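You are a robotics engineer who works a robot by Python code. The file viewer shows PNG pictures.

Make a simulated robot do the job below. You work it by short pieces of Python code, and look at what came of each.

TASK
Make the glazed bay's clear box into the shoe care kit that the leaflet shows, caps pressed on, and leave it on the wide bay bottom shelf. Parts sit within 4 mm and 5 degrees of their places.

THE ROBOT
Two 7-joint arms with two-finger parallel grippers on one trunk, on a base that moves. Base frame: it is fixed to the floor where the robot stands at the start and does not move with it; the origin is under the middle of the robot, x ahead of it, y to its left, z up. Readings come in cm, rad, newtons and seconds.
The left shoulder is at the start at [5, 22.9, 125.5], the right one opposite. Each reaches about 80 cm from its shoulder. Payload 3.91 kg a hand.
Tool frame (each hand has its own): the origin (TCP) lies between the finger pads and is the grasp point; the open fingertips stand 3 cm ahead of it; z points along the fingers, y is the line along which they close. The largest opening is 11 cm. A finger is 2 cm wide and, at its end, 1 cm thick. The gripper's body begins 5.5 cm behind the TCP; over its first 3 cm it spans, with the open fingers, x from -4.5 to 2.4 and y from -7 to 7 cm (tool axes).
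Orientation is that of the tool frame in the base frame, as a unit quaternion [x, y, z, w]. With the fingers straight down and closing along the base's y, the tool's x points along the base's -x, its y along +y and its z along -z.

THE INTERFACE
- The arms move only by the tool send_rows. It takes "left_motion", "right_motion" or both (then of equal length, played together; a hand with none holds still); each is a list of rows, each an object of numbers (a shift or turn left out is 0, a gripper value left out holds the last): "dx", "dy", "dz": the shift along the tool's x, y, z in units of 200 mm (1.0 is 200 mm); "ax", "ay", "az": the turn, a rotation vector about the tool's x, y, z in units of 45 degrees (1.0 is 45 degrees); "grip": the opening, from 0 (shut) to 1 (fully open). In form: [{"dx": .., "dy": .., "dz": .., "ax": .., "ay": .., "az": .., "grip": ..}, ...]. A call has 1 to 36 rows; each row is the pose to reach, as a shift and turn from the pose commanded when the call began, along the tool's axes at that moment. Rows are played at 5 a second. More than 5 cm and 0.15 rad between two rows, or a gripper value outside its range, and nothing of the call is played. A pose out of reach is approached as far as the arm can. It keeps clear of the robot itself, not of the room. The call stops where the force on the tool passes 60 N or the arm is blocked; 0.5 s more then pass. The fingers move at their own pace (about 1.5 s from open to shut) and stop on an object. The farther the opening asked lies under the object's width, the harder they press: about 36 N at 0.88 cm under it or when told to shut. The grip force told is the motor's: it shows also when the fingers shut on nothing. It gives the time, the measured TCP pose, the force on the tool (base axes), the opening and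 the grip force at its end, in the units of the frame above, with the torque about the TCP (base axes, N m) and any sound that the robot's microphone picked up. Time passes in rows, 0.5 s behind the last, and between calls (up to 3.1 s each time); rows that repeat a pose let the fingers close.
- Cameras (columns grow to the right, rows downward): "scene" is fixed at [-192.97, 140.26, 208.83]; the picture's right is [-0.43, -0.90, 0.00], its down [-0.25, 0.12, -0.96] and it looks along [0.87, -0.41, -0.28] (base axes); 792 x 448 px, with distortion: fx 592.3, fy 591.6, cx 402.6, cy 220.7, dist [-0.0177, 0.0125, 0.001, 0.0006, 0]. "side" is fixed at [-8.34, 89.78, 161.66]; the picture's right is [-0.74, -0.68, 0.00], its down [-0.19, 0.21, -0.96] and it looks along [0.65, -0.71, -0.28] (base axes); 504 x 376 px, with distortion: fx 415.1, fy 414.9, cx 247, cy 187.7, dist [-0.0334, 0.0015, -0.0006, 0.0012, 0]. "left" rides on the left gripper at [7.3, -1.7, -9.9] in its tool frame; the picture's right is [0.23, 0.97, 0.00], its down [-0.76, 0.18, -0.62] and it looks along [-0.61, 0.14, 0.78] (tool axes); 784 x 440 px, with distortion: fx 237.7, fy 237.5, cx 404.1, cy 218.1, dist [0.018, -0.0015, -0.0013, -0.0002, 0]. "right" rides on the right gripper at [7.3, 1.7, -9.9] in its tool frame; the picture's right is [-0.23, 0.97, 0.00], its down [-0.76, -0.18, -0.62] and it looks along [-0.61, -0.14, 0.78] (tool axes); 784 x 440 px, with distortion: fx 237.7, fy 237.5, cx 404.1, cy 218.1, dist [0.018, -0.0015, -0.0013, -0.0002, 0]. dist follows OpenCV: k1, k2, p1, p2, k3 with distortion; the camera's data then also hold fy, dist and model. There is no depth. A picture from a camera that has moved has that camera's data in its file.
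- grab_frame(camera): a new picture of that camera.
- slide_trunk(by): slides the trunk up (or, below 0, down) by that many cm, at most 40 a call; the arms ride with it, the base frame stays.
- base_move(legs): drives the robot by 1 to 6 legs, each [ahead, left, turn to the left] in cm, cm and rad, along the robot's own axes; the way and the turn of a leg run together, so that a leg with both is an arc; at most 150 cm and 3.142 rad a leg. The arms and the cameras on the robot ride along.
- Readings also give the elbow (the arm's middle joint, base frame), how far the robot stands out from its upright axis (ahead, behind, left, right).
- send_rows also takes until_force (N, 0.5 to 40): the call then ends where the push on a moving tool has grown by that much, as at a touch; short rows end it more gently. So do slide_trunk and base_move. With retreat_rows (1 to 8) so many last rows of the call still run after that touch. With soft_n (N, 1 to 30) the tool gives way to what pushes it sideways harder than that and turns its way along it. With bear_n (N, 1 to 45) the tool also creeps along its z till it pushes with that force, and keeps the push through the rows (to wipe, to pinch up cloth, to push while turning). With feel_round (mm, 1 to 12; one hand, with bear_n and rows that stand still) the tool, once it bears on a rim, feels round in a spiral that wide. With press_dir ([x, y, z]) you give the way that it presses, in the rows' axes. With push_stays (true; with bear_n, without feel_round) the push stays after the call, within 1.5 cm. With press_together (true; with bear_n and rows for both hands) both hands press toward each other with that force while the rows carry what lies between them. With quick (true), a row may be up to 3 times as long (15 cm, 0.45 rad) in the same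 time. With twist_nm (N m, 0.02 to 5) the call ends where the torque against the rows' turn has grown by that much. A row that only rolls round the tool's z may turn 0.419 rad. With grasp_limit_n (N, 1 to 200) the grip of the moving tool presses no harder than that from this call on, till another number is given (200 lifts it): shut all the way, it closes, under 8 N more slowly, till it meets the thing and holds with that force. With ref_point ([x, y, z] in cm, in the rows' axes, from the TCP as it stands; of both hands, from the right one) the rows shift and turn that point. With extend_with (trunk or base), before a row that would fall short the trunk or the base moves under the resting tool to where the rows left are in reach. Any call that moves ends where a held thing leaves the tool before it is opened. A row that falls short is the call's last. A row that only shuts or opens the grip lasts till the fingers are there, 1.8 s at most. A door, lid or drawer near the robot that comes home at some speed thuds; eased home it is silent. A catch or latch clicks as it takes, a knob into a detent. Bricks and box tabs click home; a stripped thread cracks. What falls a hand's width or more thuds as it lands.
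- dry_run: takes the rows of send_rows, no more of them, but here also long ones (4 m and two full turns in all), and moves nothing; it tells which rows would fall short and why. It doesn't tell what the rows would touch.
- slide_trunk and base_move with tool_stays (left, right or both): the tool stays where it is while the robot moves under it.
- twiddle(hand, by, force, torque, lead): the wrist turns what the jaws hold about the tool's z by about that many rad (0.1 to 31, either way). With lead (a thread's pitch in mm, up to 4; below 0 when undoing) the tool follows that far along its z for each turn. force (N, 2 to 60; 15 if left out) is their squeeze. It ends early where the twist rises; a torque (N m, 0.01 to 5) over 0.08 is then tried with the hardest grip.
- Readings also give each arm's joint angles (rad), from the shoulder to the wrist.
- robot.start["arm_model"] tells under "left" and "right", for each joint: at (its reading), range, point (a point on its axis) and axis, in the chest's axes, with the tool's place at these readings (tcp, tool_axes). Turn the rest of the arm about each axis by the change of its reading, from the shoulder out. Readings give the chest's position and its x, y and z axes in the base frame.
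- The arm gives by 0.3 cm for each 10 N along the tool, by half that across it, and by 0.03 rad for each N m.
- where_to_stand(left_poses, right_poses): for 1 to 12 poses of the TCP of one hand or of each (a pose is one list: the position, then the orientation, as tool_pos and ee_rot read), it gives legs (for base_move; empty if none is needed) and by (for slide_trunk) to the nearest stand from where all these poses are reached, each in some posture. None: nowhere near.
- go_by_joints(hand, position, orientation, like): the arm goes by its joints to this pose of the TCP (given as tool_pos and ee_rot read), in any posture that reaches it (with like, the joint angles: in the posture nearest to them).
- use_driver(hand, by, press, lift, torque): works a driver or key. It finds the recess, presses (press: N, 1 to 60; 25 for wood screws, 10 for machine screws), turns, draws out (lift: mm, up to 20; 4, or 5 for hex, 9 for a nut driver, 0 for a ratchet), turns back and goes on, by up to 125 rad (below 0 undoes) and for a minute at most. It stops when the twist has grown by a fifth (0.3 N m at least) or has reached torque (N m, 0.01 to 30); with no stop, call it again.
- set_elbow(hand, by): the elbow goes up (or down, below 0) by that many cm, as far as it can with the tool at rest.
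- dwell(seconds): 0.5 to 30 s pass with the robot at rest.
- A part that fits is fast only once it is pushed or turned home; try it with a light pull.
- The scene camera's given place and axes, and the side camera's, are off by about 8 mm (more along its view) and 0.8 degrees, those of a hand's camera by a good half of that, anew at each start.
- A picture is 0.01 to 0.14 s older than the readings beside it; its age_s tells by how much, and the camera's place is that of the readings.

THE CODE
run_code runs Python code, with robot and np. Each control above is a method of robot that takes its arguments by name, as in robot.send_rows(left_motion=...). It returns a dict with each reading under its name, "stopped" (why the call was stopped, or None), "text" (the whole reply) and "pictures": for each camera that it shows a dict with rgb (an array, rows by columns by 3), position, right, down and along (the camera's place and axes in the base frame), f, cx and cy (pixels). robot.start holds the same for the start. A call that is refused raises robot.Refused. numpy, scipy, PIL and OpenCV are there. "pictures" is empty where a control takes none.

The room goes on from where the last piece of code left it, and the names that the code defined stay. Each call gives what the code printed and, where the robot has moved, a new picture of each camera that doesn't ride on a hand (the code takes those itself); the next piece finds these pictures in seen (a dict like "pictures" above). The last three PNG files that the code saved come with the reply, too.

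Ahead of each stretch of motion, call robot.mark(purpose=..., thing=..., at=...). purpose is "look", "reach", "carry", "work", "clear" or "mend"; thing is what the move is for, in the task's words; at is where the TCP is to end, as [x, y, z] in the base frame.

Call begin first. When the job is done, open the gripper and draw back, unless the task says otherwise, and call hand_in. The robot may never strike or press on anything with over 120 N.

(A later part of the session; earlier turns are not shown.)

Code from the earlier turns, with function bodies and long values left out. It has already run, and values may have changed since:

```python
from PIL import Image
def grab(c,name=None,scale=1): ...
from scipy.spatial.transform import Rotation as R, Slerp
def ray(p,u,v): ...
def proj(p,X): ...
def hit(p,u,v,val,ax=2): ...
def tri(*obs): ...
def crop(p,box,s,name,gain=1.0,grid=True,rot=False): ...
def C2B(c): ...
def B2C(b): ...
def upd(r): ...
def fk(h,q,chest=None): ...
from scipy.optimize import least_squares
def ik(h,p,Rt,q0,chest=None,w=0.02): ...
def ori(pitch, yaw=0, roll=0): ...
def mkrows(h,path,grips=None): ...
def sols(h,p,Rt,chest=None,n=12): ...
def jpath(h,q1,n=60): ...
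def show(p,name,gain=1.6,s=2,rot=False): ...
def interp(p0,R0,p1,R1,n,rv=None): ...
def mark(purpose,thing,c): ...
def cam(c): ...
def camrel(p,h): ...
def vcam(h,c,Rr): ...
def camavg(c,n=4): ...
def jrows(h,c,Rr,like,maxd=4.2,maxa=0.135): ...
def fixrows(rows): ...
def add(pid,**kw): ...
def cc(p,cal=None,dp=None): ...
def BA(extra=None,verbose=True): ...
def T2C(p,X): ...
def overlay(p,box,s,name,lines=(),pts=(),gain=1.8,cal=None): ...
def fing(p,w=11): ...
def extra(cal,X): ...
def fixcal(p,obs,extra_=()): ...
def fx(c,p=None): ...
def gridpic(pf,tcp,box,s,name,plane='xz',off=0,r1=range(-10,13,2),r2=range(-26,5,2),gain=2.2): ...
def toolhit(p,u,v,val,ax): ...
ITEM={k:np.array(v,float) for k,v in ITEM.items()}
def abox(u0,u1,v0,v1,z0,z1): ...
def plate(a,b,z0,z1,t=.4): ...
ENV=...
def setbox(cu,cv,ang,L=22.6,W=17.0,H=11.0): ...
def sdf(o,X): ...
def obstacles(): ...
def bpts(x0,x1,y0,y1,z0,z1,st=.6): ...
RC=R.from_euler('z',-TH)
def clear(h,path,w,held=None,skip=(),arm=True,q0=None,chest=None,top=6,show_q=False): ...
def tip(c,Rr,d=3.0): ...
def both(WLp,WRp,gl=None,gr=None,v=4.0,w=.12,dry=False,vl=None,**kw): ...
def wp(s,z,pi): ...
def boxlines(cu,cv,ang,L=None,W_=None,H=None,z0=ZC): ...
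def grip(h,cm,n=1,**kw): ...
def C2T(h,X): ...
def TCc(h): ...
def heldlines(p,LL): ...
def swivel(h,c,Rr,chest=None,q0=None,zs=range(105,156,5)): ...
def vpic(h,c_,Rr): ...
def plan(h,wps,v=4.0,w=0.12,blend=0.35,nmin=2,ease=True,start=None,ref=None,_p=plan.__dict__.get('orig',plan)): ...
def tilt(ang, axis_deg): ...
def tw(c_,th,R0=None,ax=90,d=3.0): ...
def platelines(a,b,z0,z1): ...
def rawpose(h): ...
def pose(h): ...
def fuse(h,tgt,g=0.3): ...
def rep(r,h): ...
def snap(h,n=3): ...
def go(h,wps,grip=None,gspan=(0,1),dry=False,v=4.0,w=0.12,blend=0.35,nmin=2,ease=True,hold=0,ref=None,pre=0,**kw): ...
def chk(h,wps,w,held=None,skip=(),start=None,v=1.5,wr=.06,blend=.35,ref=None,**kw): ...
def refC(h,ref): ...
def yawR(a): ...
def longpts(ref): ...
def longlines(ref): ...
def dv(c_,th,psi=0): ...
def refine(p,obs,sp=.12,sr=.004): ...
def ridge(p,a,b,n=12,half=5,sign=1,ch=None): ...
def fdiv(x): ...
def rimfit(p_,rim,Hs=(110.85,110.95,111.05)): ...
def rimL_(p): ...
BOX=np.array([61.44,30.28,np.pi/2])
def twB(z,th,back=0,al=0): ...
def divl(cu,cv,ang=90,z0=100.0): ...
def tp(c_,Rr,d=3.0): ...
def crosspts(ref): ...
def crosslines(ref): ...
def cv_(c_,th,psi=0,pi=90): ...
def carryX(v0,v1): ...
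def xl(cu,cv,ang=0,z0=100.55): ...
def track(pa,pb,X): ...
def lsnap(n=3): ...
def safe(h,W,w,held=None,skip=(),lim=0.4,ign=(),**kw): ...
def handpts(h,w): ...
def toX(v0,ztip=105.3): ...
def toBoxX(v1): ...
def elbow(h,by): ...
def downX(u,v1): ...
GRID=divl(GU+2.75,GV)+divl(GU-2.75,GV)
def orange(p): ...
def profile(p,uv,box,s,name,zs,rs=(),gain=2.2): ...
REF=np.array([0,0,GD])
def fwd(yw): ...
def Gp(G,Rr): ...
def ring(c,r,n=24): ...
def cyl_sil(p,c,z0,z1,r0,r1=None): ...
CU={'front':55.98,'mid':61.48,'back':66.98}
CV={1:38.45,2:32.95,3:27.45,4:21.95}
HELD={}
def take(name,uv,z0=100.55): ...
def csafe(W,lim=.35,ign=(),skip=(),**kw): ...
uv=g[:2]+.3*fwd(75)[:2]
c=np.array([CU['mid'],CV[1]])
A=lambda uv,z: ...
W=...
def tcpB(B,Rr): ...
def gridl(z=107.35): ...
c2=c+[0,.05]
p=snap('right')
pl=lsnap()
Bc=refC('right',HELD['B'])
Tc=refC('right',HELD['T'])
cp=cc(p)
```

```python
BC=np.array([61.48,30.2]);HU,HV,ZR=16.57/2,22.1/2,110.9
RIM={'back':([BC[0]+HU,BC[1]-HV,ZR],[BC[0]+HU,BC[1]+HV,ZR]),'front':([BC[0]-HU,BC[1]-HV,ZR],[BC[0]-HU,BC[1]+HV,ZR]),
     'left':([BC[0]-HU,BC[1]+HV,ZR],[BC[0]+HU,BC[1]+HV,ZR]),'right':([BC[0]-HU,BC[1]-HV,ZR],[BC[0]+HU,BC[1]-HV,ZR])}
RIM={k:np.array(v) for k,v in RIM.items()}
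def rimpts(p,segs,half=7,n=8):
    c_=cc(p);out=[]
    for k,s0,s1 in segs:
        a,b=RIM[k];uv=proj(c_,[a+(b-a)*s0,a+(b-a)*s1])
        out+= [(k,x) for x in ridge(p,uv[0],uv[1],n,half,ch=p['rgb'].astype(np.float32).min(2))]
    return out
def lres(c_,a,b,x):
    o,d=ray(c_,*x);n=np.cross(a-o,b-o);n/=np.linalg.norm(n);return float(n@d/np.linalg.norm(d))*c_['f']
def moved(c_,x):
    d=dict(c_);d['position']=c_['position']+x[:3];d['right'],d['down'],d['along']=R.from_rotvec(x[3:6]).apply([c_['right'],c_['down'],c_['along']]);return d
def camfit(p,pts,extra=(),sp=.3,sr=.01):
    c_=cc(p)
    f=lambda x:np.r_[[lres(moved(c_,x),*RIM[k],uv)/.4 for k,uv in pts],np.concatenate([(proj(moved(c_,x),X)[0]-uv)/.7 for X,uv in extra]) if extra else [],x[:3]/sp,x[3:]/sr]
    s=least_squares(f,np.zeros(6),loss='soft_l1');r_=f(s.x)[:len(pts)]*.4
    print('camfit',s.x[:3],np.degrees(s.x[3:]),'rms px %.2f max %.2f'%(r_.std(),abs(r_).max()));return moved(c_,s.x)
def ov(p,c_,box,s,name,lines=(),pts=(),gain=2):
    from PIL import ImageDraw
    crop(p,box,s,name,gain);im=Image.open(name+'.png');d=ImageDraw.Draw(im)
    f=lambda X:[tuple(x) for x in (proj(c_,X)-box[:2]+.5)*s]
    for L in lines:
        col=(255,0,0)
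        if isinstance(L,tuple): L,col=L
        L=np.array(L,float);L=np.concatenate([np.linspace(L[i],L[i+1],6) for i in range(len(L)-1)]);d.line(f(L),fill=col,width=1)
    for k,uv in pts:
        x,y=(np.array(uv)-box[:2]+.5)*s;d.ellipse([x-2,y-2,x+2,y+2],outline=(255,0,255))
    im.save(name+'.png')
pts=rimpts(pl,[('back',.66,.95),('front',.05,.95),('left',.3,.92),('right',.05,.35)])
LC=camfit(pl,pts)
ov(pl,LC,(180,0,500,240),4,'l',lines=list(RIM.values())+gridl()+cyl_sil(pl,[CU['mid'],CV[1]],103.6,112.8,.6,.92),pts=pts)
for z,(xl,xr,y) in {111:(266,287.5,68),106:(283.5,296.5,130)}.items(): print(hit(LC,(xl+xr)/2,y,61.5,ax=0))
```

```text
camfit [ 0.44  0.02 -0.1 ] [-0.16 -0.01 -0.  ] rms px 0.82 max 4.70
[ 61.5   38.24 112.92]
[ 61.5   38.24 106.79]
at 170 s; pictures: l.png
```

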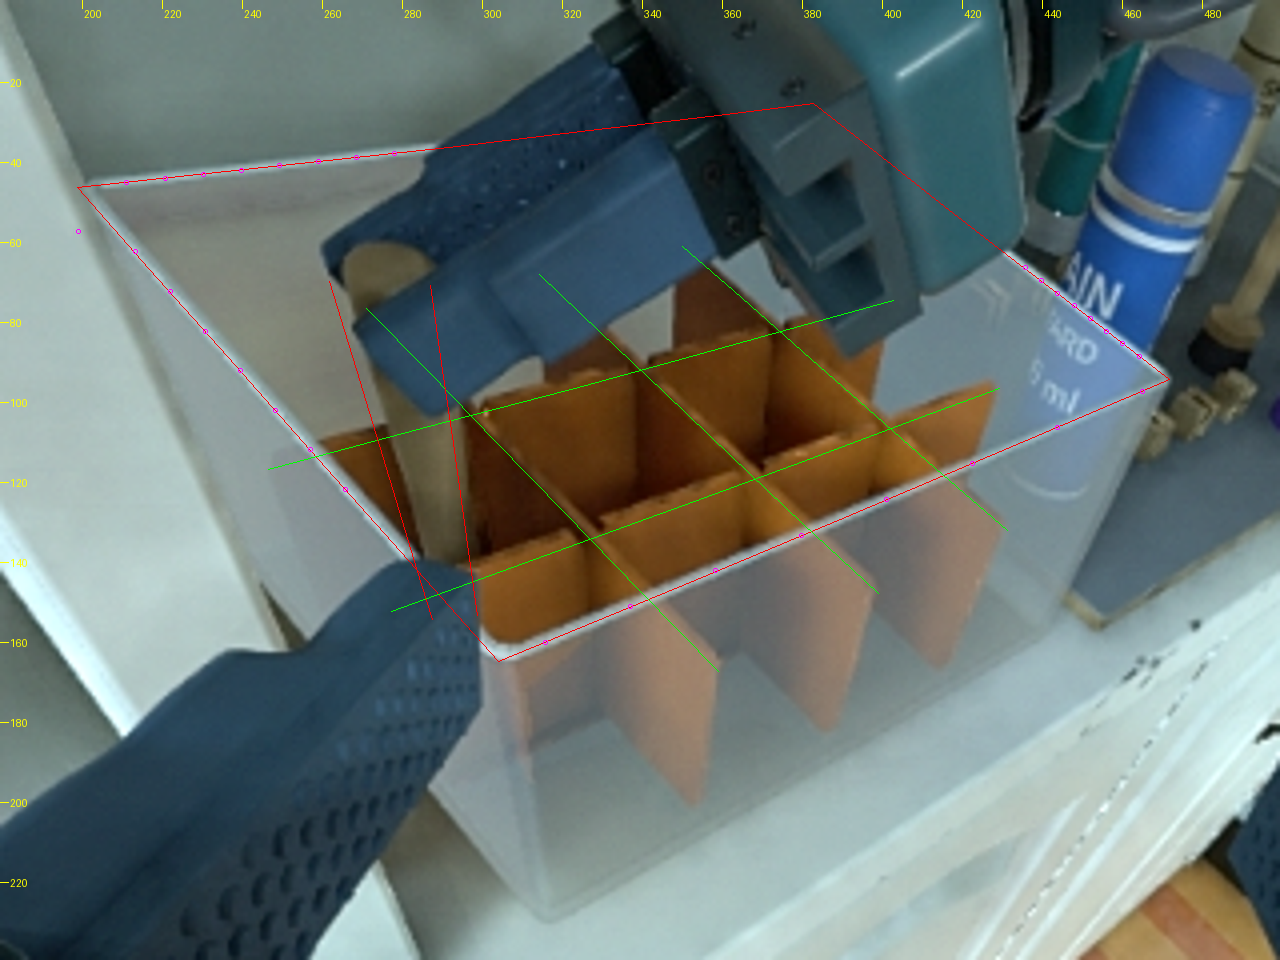

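```python
c3=Bc[:2]+[.05,.27]
go('right',[(A(Bc[:2]+[0,.05],100.35),ori(30,75)),(A(c3,100.35),ori(30,75)),(A(c3,100.04),ori(30,75))],ref=HELD['B'],v=.3,ease=False,blend=.2)
p=snap('right');pl=lsnap()
Bc=refC('right',HELD['B']);Tc=refC('right',HELD['T']);print(Bc,Tc)
def gridl(z=107.5):
    L=[np.array([[u,19.4,z],[u,41.0,z]]) for u in(58.73,64.23)]+[np.array([[53.4,v,z],[69.5,v,z]]) for v in(24.7,30.2,35.7)]
    return [(l,(0,255,0)) for l in L]
def rimoff(p,segs,half=8):
    pts=rimpts(p,segs,half);c_=cc(p);o={}
    for k,uv in pts:
        ax=0 if k in('back','front') else 1;o.setdefault(k,[]).append(hit(c_,*uv,ZR)[ax]-RIM[k][0][ax])
    print('rim offsets',{k:(round(float(np.median(x)),2),round(float(np.std(x)),2)) for k,x in o.items()});return pts
pts=rimoff(p,[('left',.15,.95),('back',.65,.95)])
overlay(p,(280,80,540,300),4,'r',lines=[ring(Tc-[0,0,.15],.95),ring(Bc+[0,0,2.7],1.6)]+gridl(),gain=2)
ov(pl,LC,(200,20,400,200),5,'l',lines=list(RIM.values())+gridl()+cyl_sil(pl,[CU['mid'],CV[1]],103.6,112.8,.6,.92))
```

```text
right C [ 60.99  36.66 113.05] read [ 60.94  36.6  113.05] z [ 0.23  0.84 -0.5 ] y [ 0.97 -0.26  0.  ] w 1.74 gf 19.0 F [ 0.25 -0.2  -0.9 ] T [-0.    0.02  0.01] 
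   q [ 1.52  0.47 -1.57  1.66 -1.79  0.52  0.2 ] elb [ 49.89  -8.42 123.26] t 171.1
[ 61.54  38.71 100.04] [ 61.55  38.7  112.85]
rim offsets {'left': (0.27, 0.25), 'back': (-0.05, 0.0)}
at 171 s; pictures: scene, side, r.png, l.png
```

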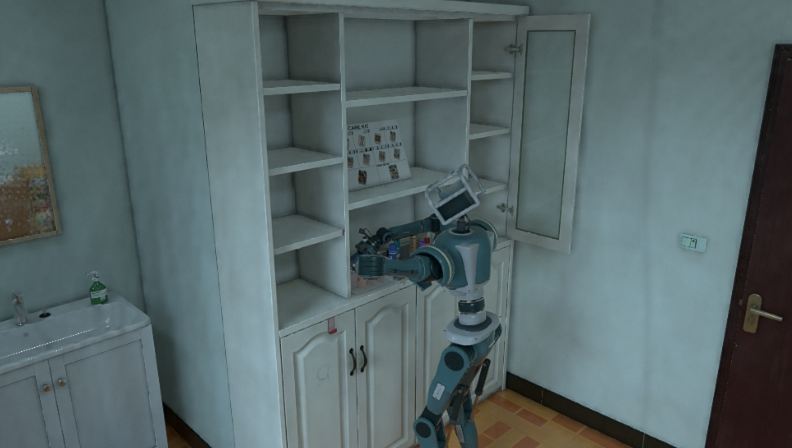

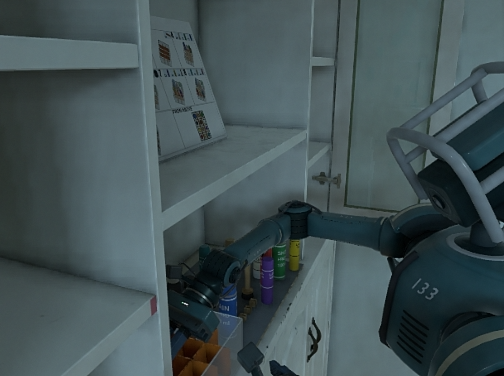

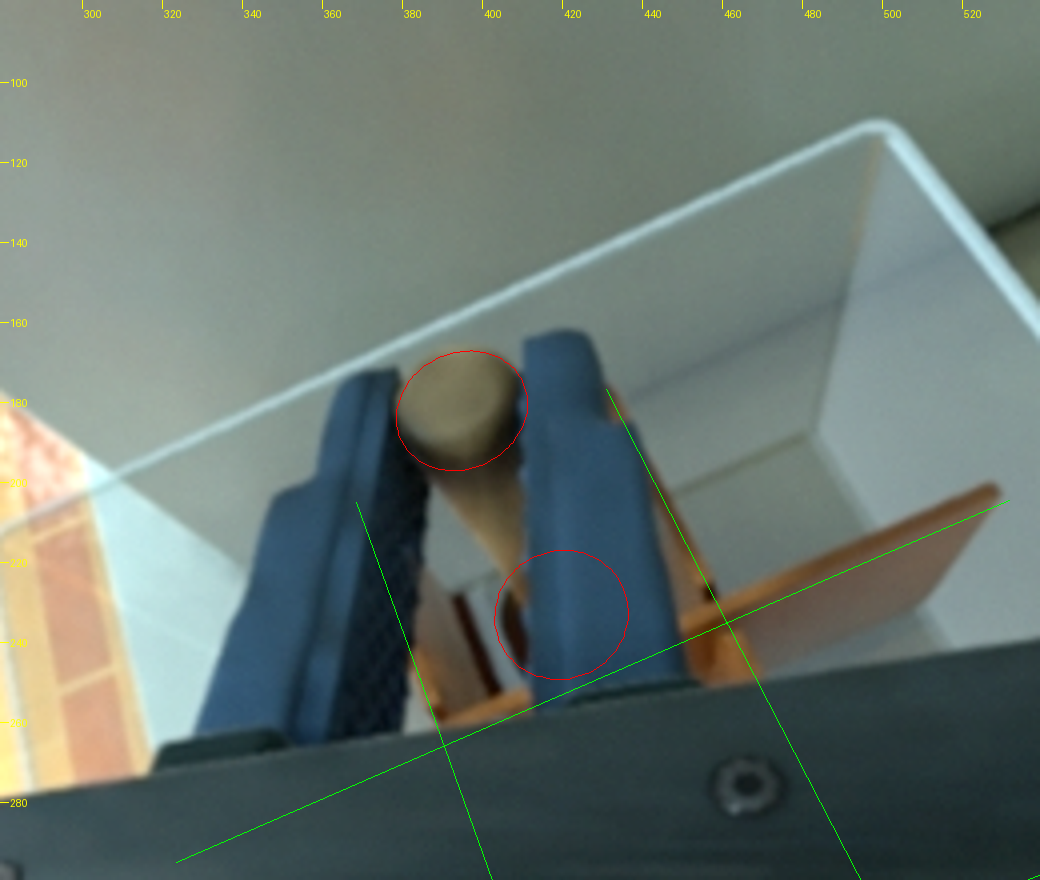

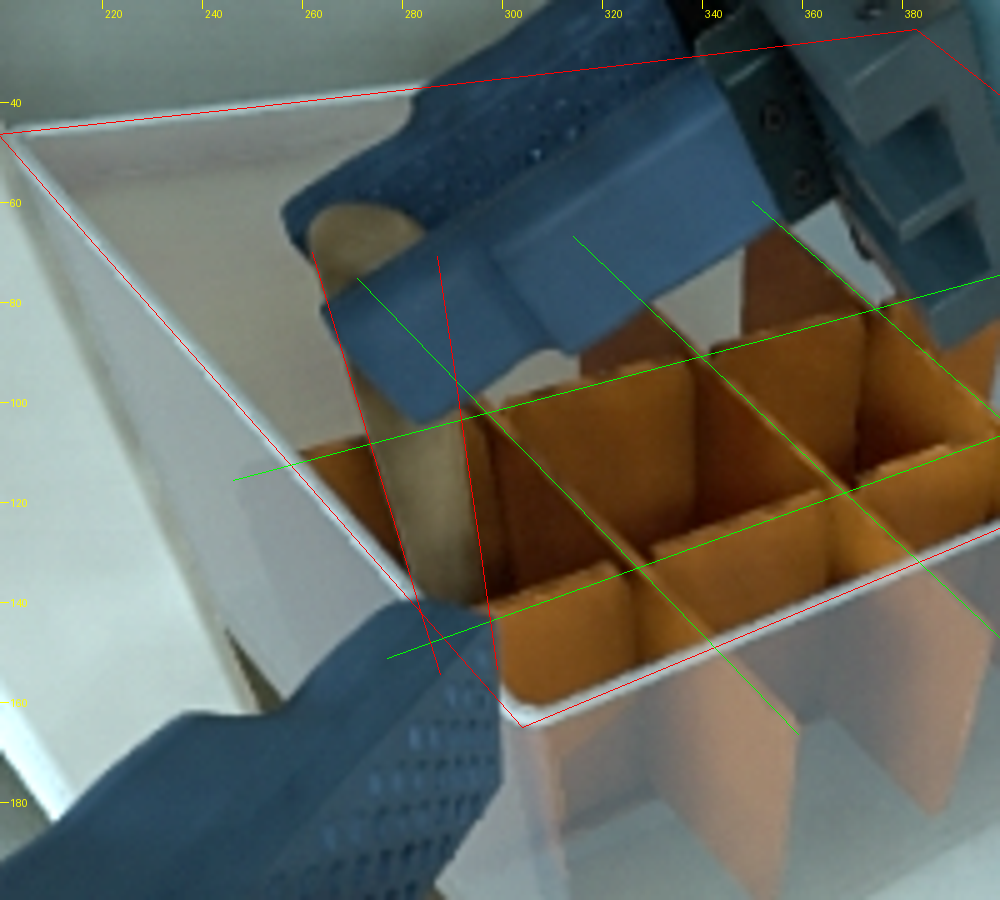

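```python
PLACED={}
def put(uv):
    n=HELD['name'];ITEM[n]=np.array([uv[0],uv[1],100.05+HELD['L'],HELD['r']]);PLACED[n]=np.array(uv)
put([CU['mid'],CV[1]])
g=refC('right',REF);it=ITEM['green'];yw=15;G=A(it,113.2)
W=[(g-2.5*fwd(75)+[0,0,2.5],ori(30,75)),(A([57,22],119),ori(30,70)),(A([54,0],119),ori(30,50)),(G-3*fwd(yw)+[0,0,3.5],ori(30,yw+5)),(G,ori(30,yw))]
safe('right',W[:1],3.4,ref=REF)
safe('right',W,5.4,ref=REF)
go('right',W,ref=REF,v=3.5,dry=True)
```

```text
clear: finger-brush1 0.7@0, finger-box3 2.1@0, rail-box0 3.4@0, forearm-blue 3.5@0, finger-LB 3.6@0, finger-LA 3.6@0, ctrl-box0 3.9@0, finger-X1 4.1@0, finger-lwall 4.6@0, finger-box0 4.7@0, ctrl-LB 5.0@0, ctrl-X2 5.2@0 | ik 0.00 [ 1.56  0.56 -1.55  1.75 -1.73  0.55  0.18]
 | ik 0.00 [ 1.56  0.56 -1.55  1.75 -1.73  0.55  0.18]
  clear: finger-green -0.0@38, finger-yellow 1.2@44, finger-brush1 1.7@0, finger-box3 1.9@0, finger-blue 2.0@17, finger-red 2.2@44, rail-yellow 2.6@44, ctrl-blue 2.6@10, rail-box0 3.4@0, forearm-blue 3.5@0, finger-LB 3.6@0, finger-LA 3.7@0 | ik 0.00 [ 1.63  2.13 -1.65  2.31 -1.85  0.54  0.27]
 | ik 0.00 [ 1.63  2.13 -1.65  2.31 -1.85  0.54  0.27]
Traceback (most recent call last):
  File "code101", line 8, in <module>
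    safe('right',W,5.4,ref=REF)
    ~~~~^^^^^^^^^^^^^^^^^^^^^^^
  File "code72", line 11, in safe
    assert not bad,bad
           ^^^^^^^
AssertionError: [['finger-green', '-0.0@38']]
at 171 s; pictures: none, as the robot has not moved
```

```python
W=[(g-2.5*fwd(75)+[0,0,2.5],ori(30,75)),(A([57,22],119),ori(30,70)),(A([54.5,0],119.3),ori(30,48)),(G-2.2*fwd(yw)+[0,0,5.3],ori(30,yw+3)),(G-1.2*fwd(yw)+[0,0,2],ori(30,yw)),(G,ori(30,yw))]
safe('right',W,5.4,ref=REF,lim=.7)
mark('clear','brush',Gp(*W[0]))
grip('right',3.4)
mark('reach','green can',Gp(*W[-1]))
go('right',W,grip=5.4,gspan=(.25,1),ref=REF,v=3.2)
g=refC('right',REF);print(g)
p=snap('right');pl=lsnap()
overlay(p,(290,70,510,290),4.5,'r',lines=[ring([it[0],it[1],115.5],1.75)],gain=2)
ov(pl,LC,(200,20,400,200),5,'l',lines=list(RIM.values())+gridl()+cyl_sil(pl,[CU['mid'],CV[1]],103.6,112.8,.6,.92))
```

```text
clear: finger-green 0.9@42, finger-yellow 1.2@44, finger-brush1 1.7@0, finger-box3 1.9@0, finger-blue 2.1@16, finger-red 2.2@44, rail-yellow 2.6@44, ctrl-blue 2.6@10, rail-box0 3.4@0, forearm-blue 3.5@0, finger-LB 3.7@0, finger-LA 3.7@0 | ik 0.00 [ 1.64  2.13 -1.65  2.31 -1.85  0.55  0.27]
 | ik 0.00 [ 1.64  2.13 -1.65  2.31 -1.85  0.55  0.27]
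right C [ 60.99  36.66 113.05] read [ 60.96  36.57 113.05] z [ 0.23  0.84 -0.5 ] y [ 0.97 -0.26  0.  ] w 3.38 gf 0.1 F [-0.13  0.8   0.4 ] T [ 0.01  0.02 -0.01] 
   q [ 1.52  0.48 -1.57  1.66 -1.77  0.51  0.18] elb [ 49.85  -8.44 123.28] t 171.7
right C [ 55.07 -17.89 114.21] read [ 55.14 -17.93 114.12] z [ 0.84  0.23 -0.5 ] y [ 0.26 -0.97 -0.  ] w 5.36 gf 0.1 F [ 0.2   0.25 -0.1 ] T [-0.01 -0.02 -0.02] 
   q [ 1.58  2.12 -1.6   2.31 -1.82  0.53  0.28] elb [ 10.84 -32.3  124.05] t 176.6
[ 56.82 -17.42 113.16]
at 177 s; pictures: scene, side, r.png, l.png
```

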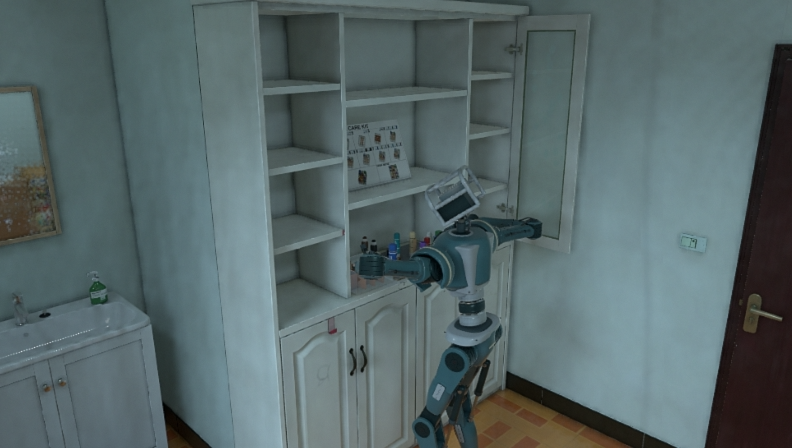

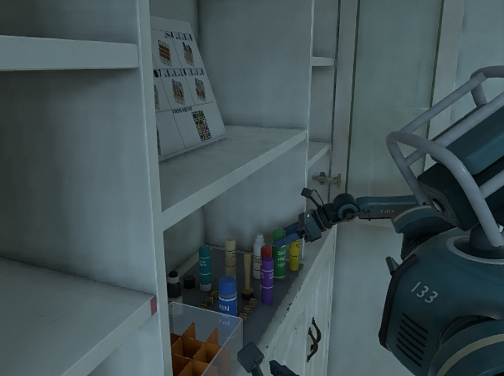

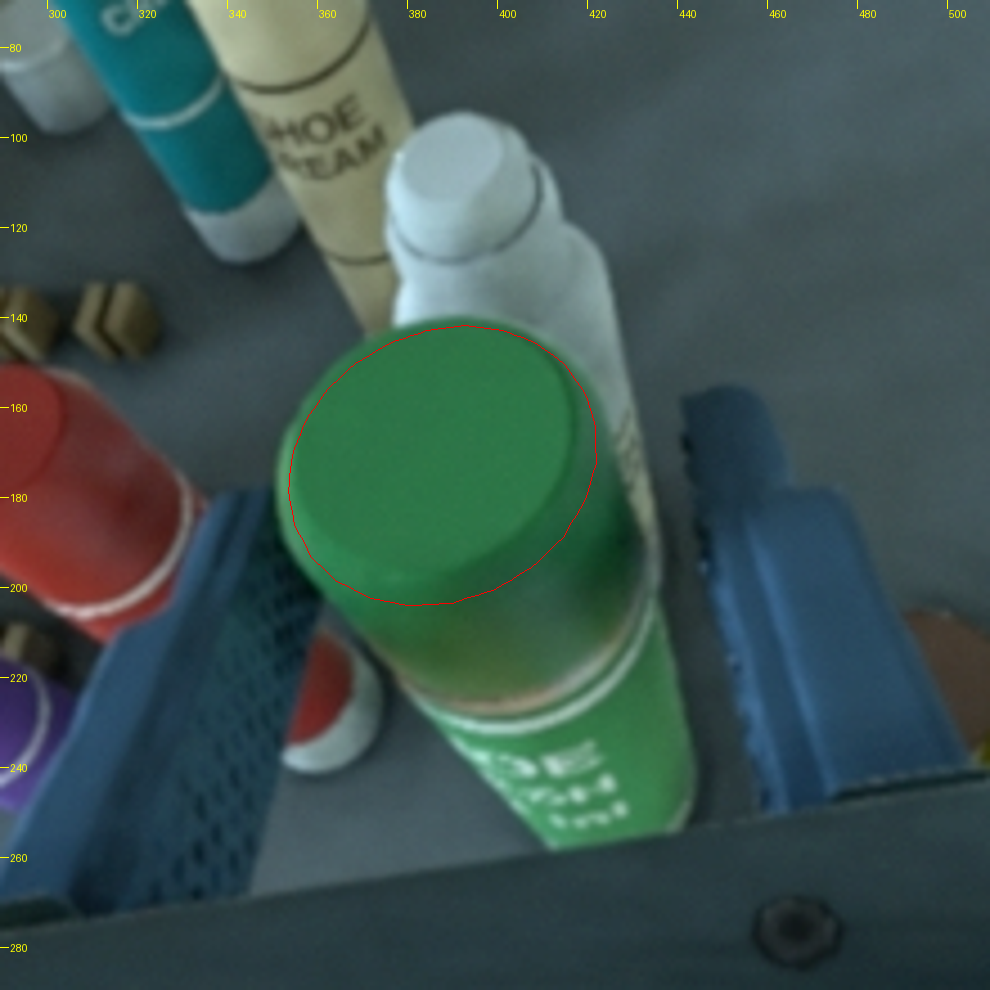

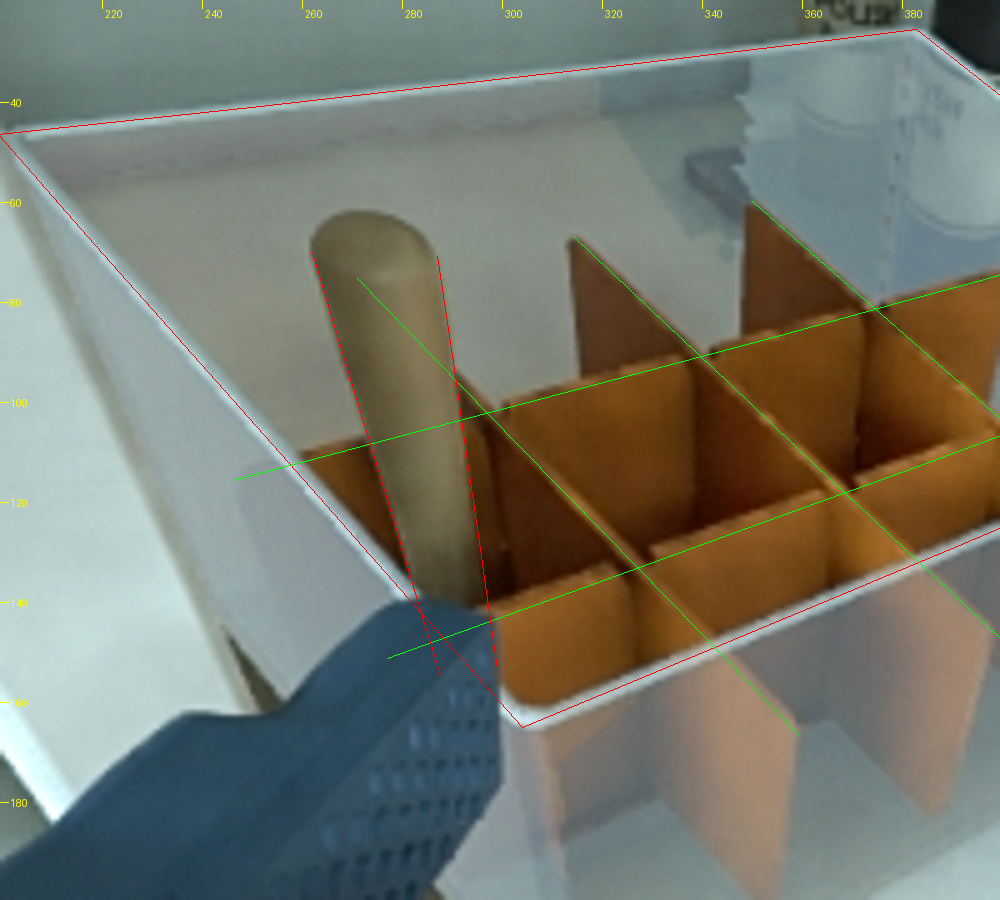

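```python
grip('right',0,grasp_limit_n=25)
p=snap('right');g=refC('right',REF)
overlay(p,(320,110,480,280),6,'r',lines=[ring([g[0],g[1],115.7],1.5),(ring([g[0],g[1],115.3],1.8),(255,255,0)),(ring([g[0],g[1],112.0],1.8),(255,255,0))]+cyl_sil(p,g,100.55,115.3,1.8),gain=2)
ITEM0=dict(ITEM)
uv=g[:2].copy();take('green',uv);c=np.array([CU['back'],CV[1]+.2])
W=[(A(uv+[-.3,0],102.8),ori(30,15)),(A([50.8,-13.5],107),ori(27,28)),(A([50.8,-2],111),ori(20,52)),(A([53.2,12],112.6),ori(18,68)),(A([56.5,19],112.6),ori(18,75)),(A([66.3,30.5],111.2),ori(22,78)),(A(c+[0,-.2],109.3),ori(29.5,78)),(A(c,106),ori(30,78)),(A(c,100.7),ori(30,78))]
csafe(W)
go('right',W,ref=HELD['B'],v=2.8,w=.1,dry=True)
```

```text
right C [ 55.07 -17.89 114.21] read [ 55.14 -17.91 114.11] z [ 0.84  0.23 -0.5 ] y [ 0.26 -0.97 -0.  ] w 3.88 gf 21.5 F [-0.49 -0.46  0.1 ] T [0.02 0.05 0.01] 
   q [ 1.58  2.12 -1.6   2.31 -1.82  0.53  0.28] elb [ 10.74 -32.17 124.2 ] t 177.9
  clear: cam-shelf 0.6@29, held-counter 0.7@52, held-box3 0.7@51, held-mat 0.8@0, held-box2 0.8@49, held-blue 0.9@27, held-X1 1.0@47, held-LA 1.0@52, finger-box2 1.0@52, held-box1 1.1@31, finger-brush1 1.2@52, held-purple 1.5@13 | ik 0.00 [ 1.67  0.4  -1.74  1.38 -1.08  0.45 -0.43]
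 | ik 0.00 [ 1.67  0.4  -1.74  1.38 -1.08  0.45 -0.43]
29 every row is in reach
at 178 s; pictures: scene, side, r.png
```

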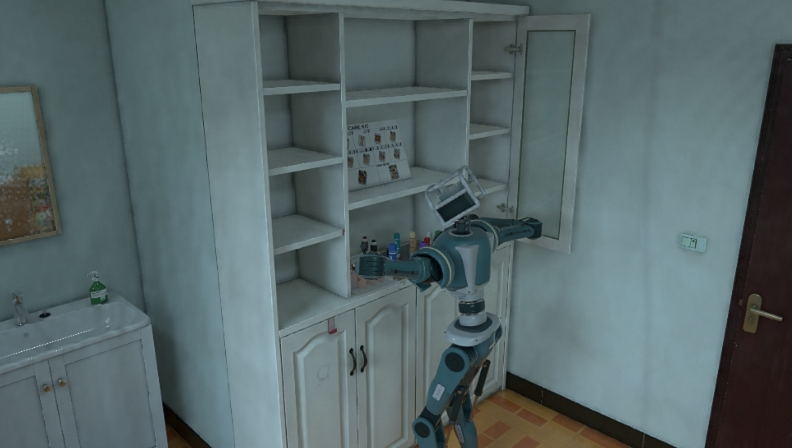

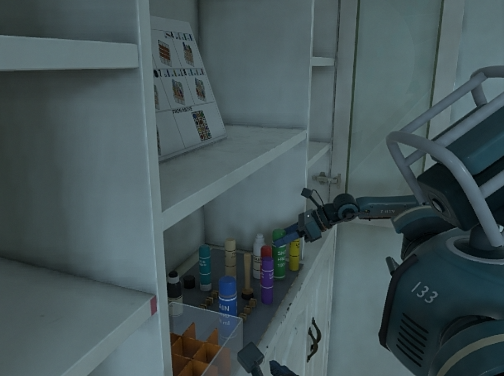

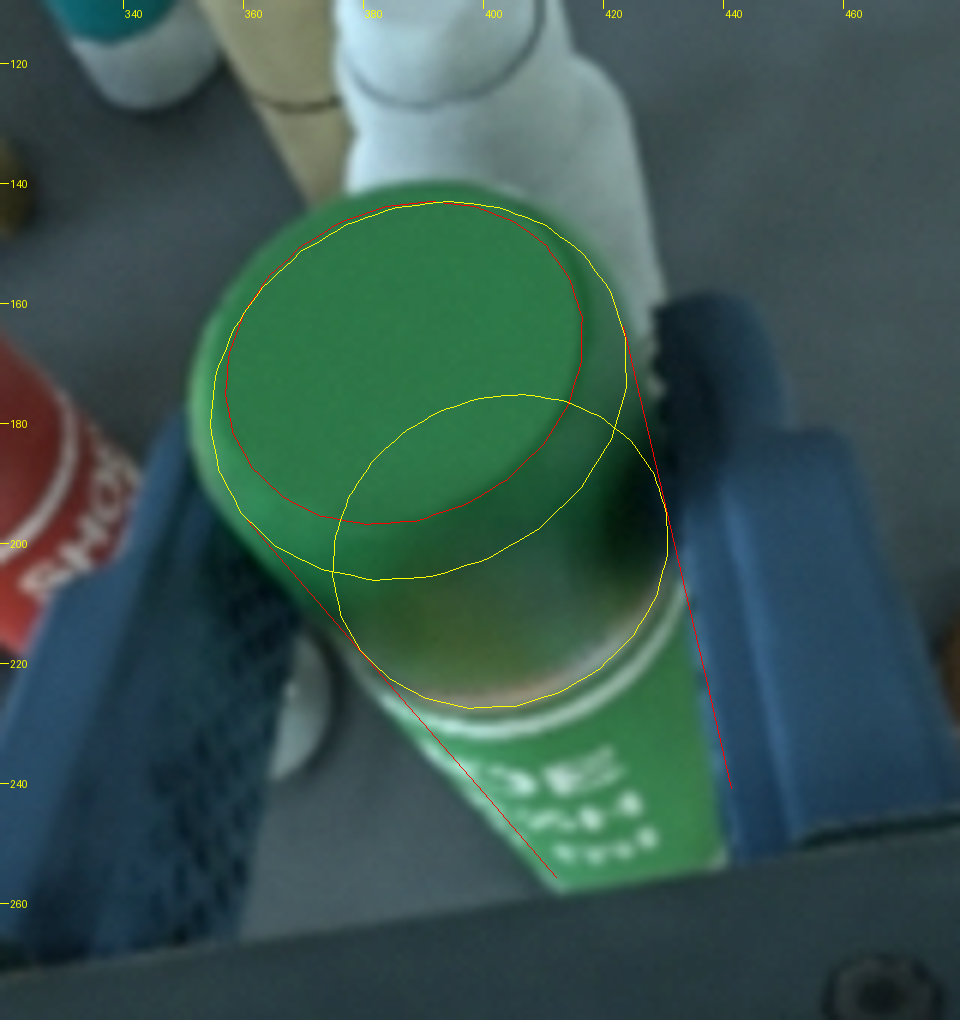

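```python
ITEM['green']=ITEM0['green'].copy();ITEM['green'][3]=2.0;ITEM['blue'][3]=2.0
take('green',uv+.03*fwd(15)[:2]);c=np.array([CU['back'],CV[1]+.1])
W=[(A(uv+[-.3,0],102.8),ori(30,15)),(A([50.6,-13.5],107),ori(27,28)),(A([50.4,-2],111),ori(20,52)),(A([52.4,12],112.5),ori(17,68)),(A([55.3,19.5],112.5),ori(17,75)),(A([66.3,30.5],111.3),ori(21,78)),(A(c+[0,-.2],109.5),ori(29.5,78)),(A(c,108),ori(30,78))]
csafe(W,lim=.6)
mark('carry','green can',tcpB(A(c,100.05),ori(30,78)))
go('right',W,ref=HELD['B'],v=2.5,w=.1)
def look(cell,segs,rb=(280,80,540,300),lb=(200,0,420,200),rt=None,zt=.3):
    global p,pl,Bc,Tc
    p=snap('right');pl=lsnap();Bc=refC('right',HELD['B']);Tc=refC('right',HELD['T']);print('B',Bc,'T',Tc)
    pts=rimoff(p,segs);r_=HELD['r']
    ov(p,cc(p),rb,4,'r',lines=[ring(Tc-[0,0,zt],rt or r_)]+cyl_sil(p,Bc,Bc[2],Tc[2]-zt,r_)+gridl()+list(RIM.values()),pts=pts)
    e=np.array(cell)-LC['position'][:2];D=np.linalg.norm(e);e/=D;n=np.array([-e[1],e[0]])
    sil=[np.array([[*(cell+sg*n*r_*np.sqrt(1-(r_/D)**2)-e*r_*r_/D),z] for z in(Bc[2],Tc[2]-zt)]) for sg in(1,-1)]
    ov(pl,LC,lb,4.5,'l',lines=list(RIM.values())+gridl()+sil+[ring(A(cell,Bc[2]),r_)])
cell=np.array([CU['back'],CV[1]])
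look(cell,[('left',.02,.3),('back',.75,.97)],rb=(240,120,500,320))
```

```text
clear: held-box2 0.6@48, held-box3 0.6@48, held-mat 0.8@0, held-LA 0.9@48, cam-shelf 0.9@30, held-X1 0.9@48, held-box1 1.0@32, held-counter 1.3@0, held-box0 1.3@30, held-blue 1.5@27, held-purple 1.7@13, held-white 2.0@0 | ik 0.00 [ 1.8   0.39 -1.7   1.35 -1.03  0.56 -0.38]
 | ik 0.00 [ 1.8   0.39 -1.7   1.35 -1.03  0.56 -0.38]
right C [ 66.59  36.82 121.62] read [ 66.62  36.98 121.52] z [ 0.18  0.85 -0.5 ] y [ 0.98 -0.21  0.  ] w 3.88 gf 21.3 F [-0.67 -0.93 -0.6 ] T [-0.03  0.   -0.01] 
   q [ 1.77  0.39 -1.67  1.35 -1.07  0.58 -0.36] elb [ 49.58  -5.93 130.09] t 184.4
B [ 66.99  38.62 107.96] T [ 66.96  38.63 123.14]
rim offsets {'left': (0.5, 0.23), 'back': (-0.15, 0.37)}
at 184 s; pictures: scene, side, r.png, l.png
```

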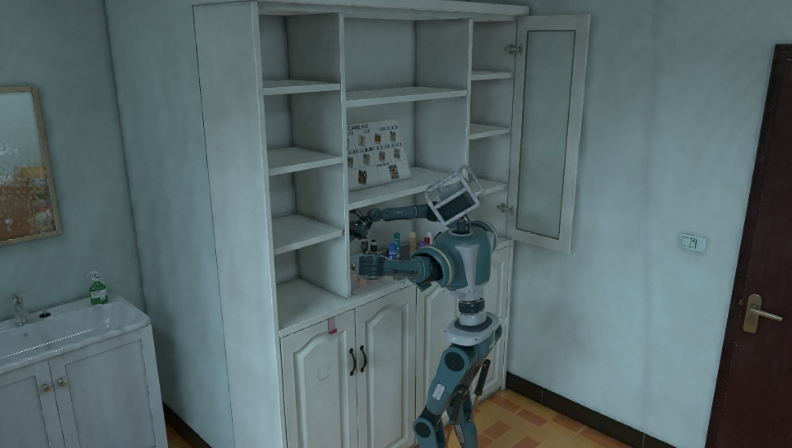

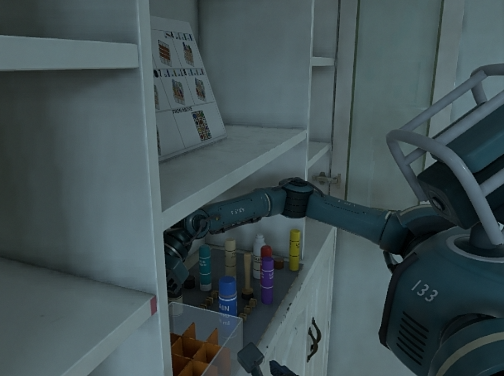

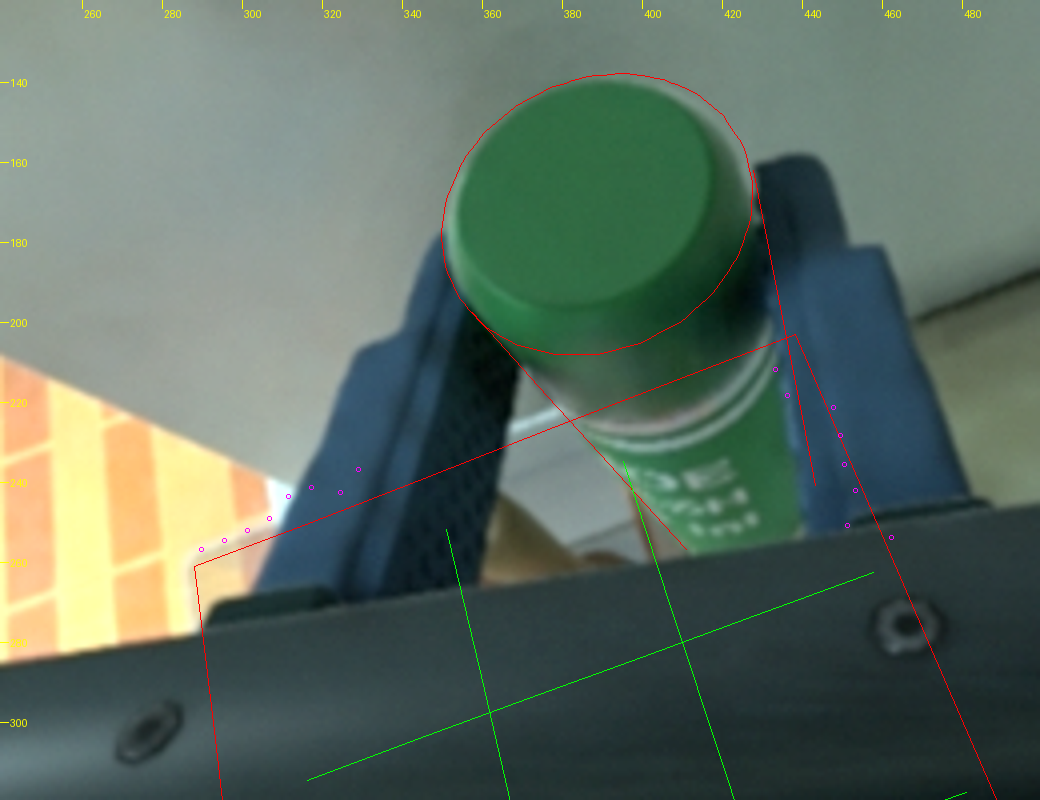

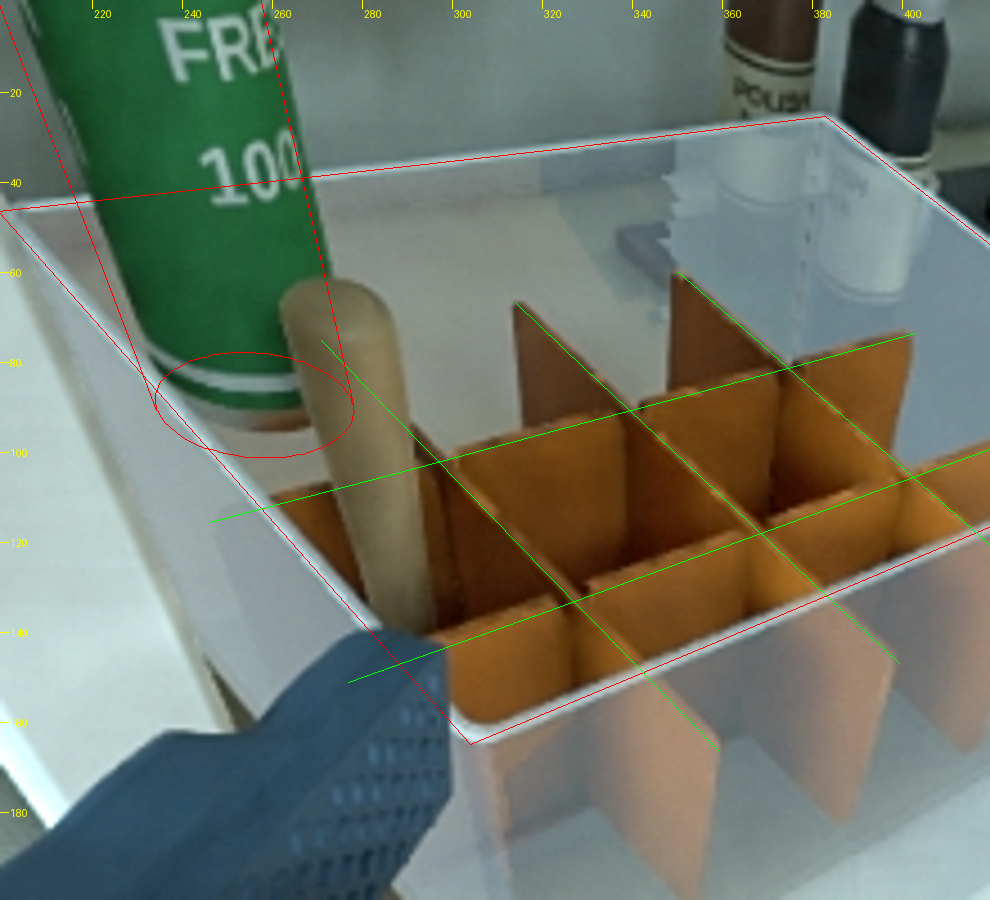

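```python
c2=np.array([67.03,38.83])
go('right',[(A(c2,107.4),ori(30,78)),(A(c2,99.8),ori(30,78))],ref=HELD['B'],v=.5,ease=False,until_force=2.5)
look(cell,[('left',.05,.3)],rb=(220,80,520,300))
```

```text
right C [ 66.61  37.04 113.7 ] read [ 66.57  37.07 113.71] z [ 0.18  0.85 -0.5 ] y [ 0.98 -0.21  0.  ] w 3.88 gf 21.3 F [0.06 0.73 1.3 ] T [ 0.02  0.03 -0.02] 
   q [ 1.63  0.4  -1.7   1.37 -1.14  0.46 -0.41] elb [ 50.    -6.07 125.98] t 188.6
  >> stopped in row 17 (right hand): the force on the tool changed by as much as was asked; the commanded pose now lies on the row's line, as far along as the tool got
B [ 67.02  38.85 100.04] T [ 66.98  38.85 115.23]
rim offsets {'left': (0.5, 0.34)}
at 189 s; pictures: scene, side, r.png, l.png
```

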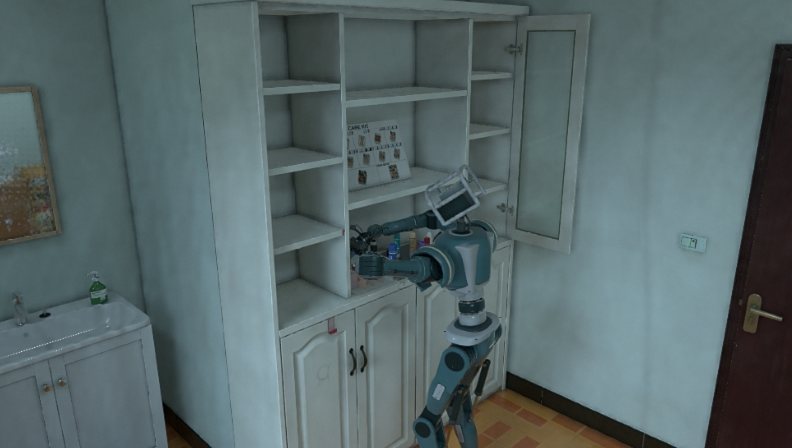

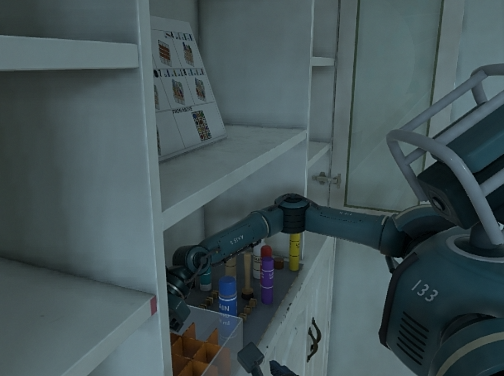

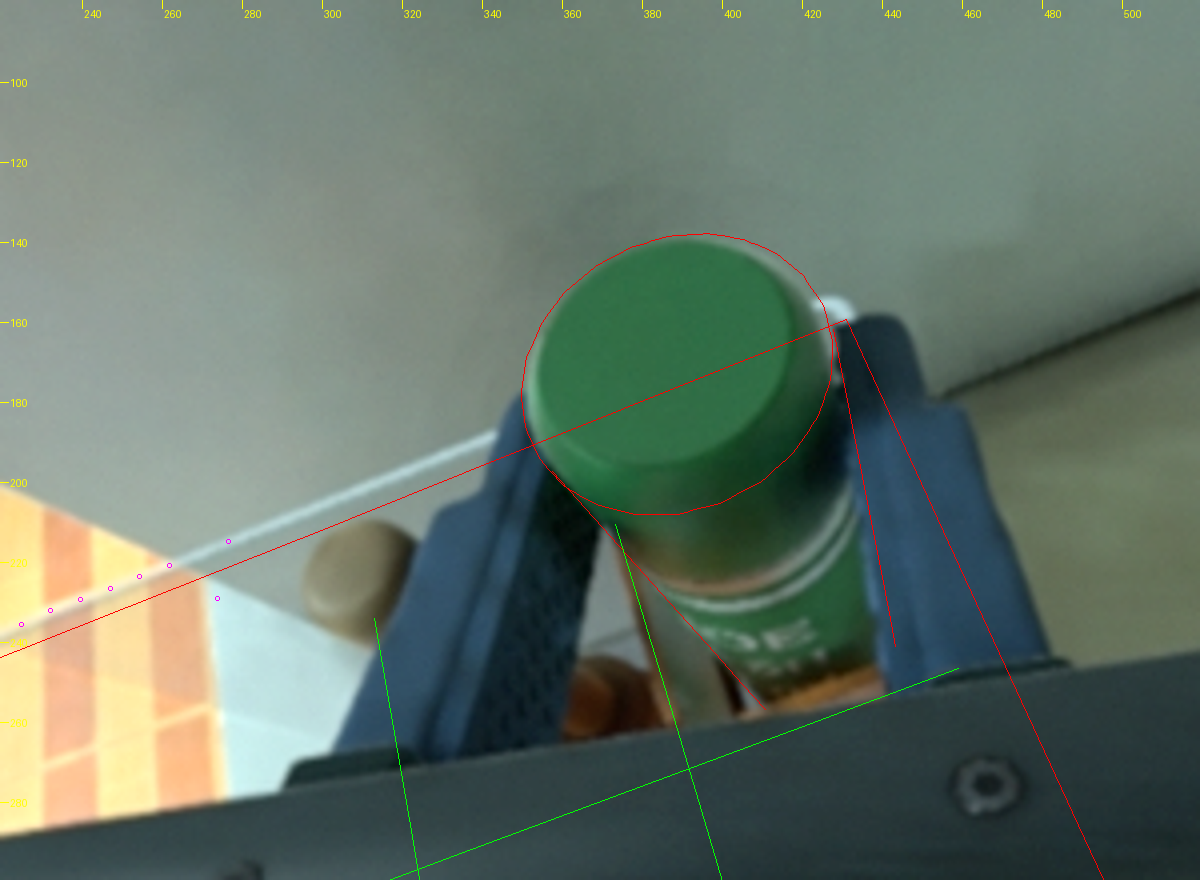

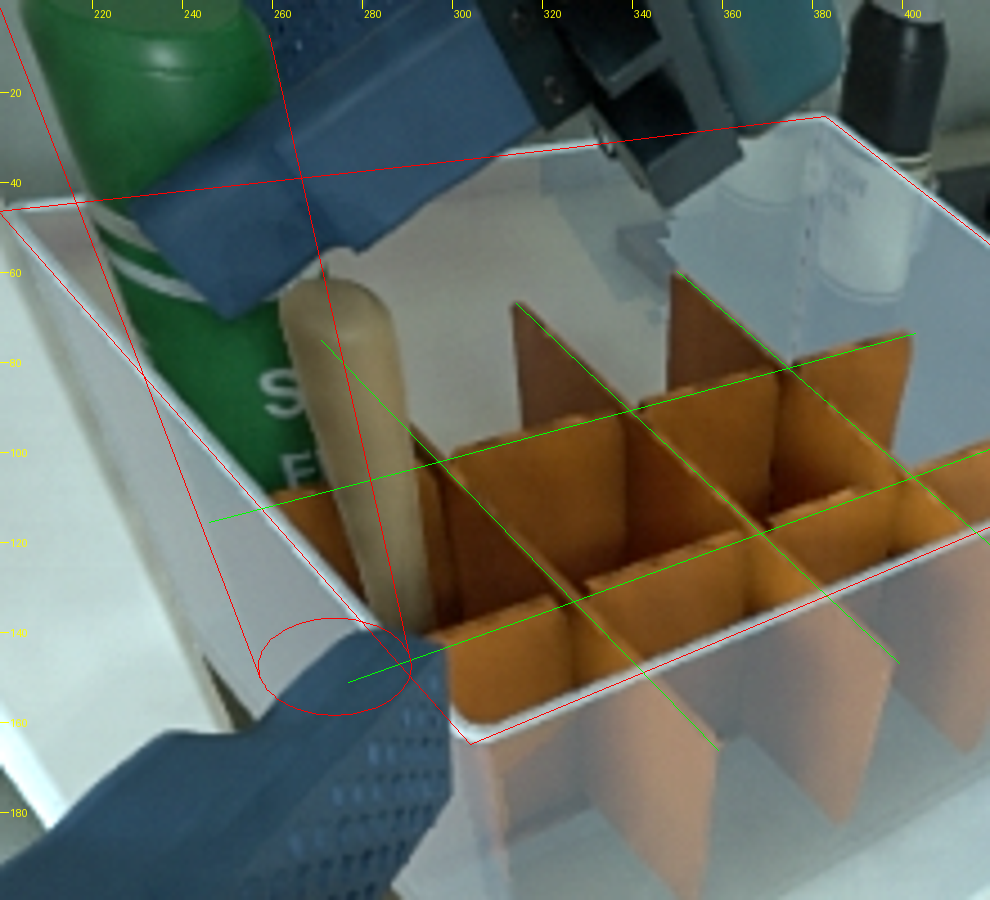

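```python
put(cell)
lp,lR=pose('left')
for i,(sg,zz) in enumerate([(1,2),(1,-.5),(1,-3),(-1,2),(-1,-.5),(-1,-3)]):
    X=B2C(lp+lR.apply([0,sg*6.1,zz]));ENV['LH%d'%i]=('cyl',(X[0],X[1],X[2]-1.5,X[2]+1.5,1.6));print(X)
g=refC('right',REF);it=ITEM['blue'];yw=78;G=A(it,113.2)
W=[(g-3.6*fwd(78)+[0,0,1.5],ori(30,78)),(A([61.5,21],119.3),ori(30,yw)),(G-.8*fwd(yw)+[0,0,5.8],ori(30,yw)),(G-.5*fwd(yw)+[0,0,2.5],ori(30,yw)),(G,ori(30,yw))]
safe('right',W[:1],4.8,ref=REF,lim=.1)
safe('right',W,5.7,ref=REF,lim=.55,ign=('finger-brush1','finger-green'))
mark('clear','green can',Gp(*W[0]))
grip('right',4.8)
mark('reach','blue can',Gp(*W[-1]))
go('right',W,grip=5.7,gspan=(.3,1),ref=REF,v=2.6)
g=refC('right',REF);print(g)
p=snap('right');pl=lsnap()
def lsil(cell,r_,z0=107.5,z1=115,r1=None):
    cell=np.array(cell[:2]);e=cell-LC['position'][:2];D=np.linalg.norm(e);e/=D;n=np.array([-e[1],e[0]])
    return [np.array([[*(cell+sg*n*q*np.sqrt(1-(q/D)**2)-e*q*q/D),z] for z,q in((z0,r_),(z1,r1 or r_))]) for sg in(1,-1)]
overlay(p,(290,70,510,290),4.5,'r',lines=[ring([g[0],g[1],115.7],1.55),ring([g[0],g[1],115.3],1.95)],gain=2)
ov(pl,LC,(180,0,400,200),4.5,'l',lines=list(RIM.values())+gridl()+lsil([CU['mid'],CV[1]],.6,103.6,112.8,.92)+lsil(cell,1.95))
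```

```text
[ 40.12  36.07 115.72]
[ 38.52  37.81 116.54]
[ 36.93  39.56 117.36]
[ 49.11  44.31 115.67]
[ 47.52  46.06 116.49]
[ 45.92  47.8  117.31]
  clear: finger-green 0.3@0, finger-box2 0.6@0, finger-brush1 0.8@0, finger-box3 1.9@0, ctrl-box2 3.1@0, rail-box2 3.6@0, finger-LA 4.0@0, forearm-blue 4.1@0, finger-lwall 4.2@0, finger-X1 4.7@0, rail-green 4.8@0, ctrl-LA 5.4@0 | ik 0.00 [ 1.67  0.51 -1.71  1.49 -1.14  0.47 -0.39]
 | ik 0.00 [ 1.67  0.51 -1.71  1.49 -1.14  0.47 -0.39]
  clear: finger-brush1 0.5@1, finger-box2 0.7@0, finger-green 0.8@0, finger-blue 0.9@21, finger-box3 2.0@0, ctrl-blue 2.5@10, ctrl-box2 3.2@0, rail-box2 3.7@0, ctrl-purple 3.9@24, finger-LA 4.1@0, forearm-blue 4.1@0, finger-lwall 4.3@0 | ik 0.00 [ 1.63  1.26 -1.66  2.02 -0.96  0.61 -0.72]
 | ik 0.00 [ 1.63  1.26 -1.66  2.02 -0.96  0.61 -0.72]
right C [ 66.61  37.04 113.7 ] read [ 66.56  37.08 113.69] z [ 0.18  0.85 -0.5 ] y [ 0.98 -0.21  0.  ] w 4.78 gf 0.0 F [-0.32  0.01  0.  ] T [ 0.01 -0.01 -0.02] 
   q [ 1.63  0.4  -1.71  1.37 -1.14  0.46 -0.41] elb [ 50.    -6.07 125.98] t 189.1
right C [ 58.48  11.54 114.25] read [ 58.56  11.47 114.24] z [ 0.18  0.85 -0.5 ] y [ 0.98 -0.21 -0.  ] w 5.64 gf 0.1 F [0.57 0.11 0.4 ] T [-0.02 -0.   -0.01] 
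   q [ 1.59  1.26 -1.62  2.01 -0.97  0.62 -0.72] elb [ 36.5  -28.22 124.96] t 192.5
[ 58.86  13.32 113.19]
at 193 s; pictures: scene, side, r.png, l.png
```

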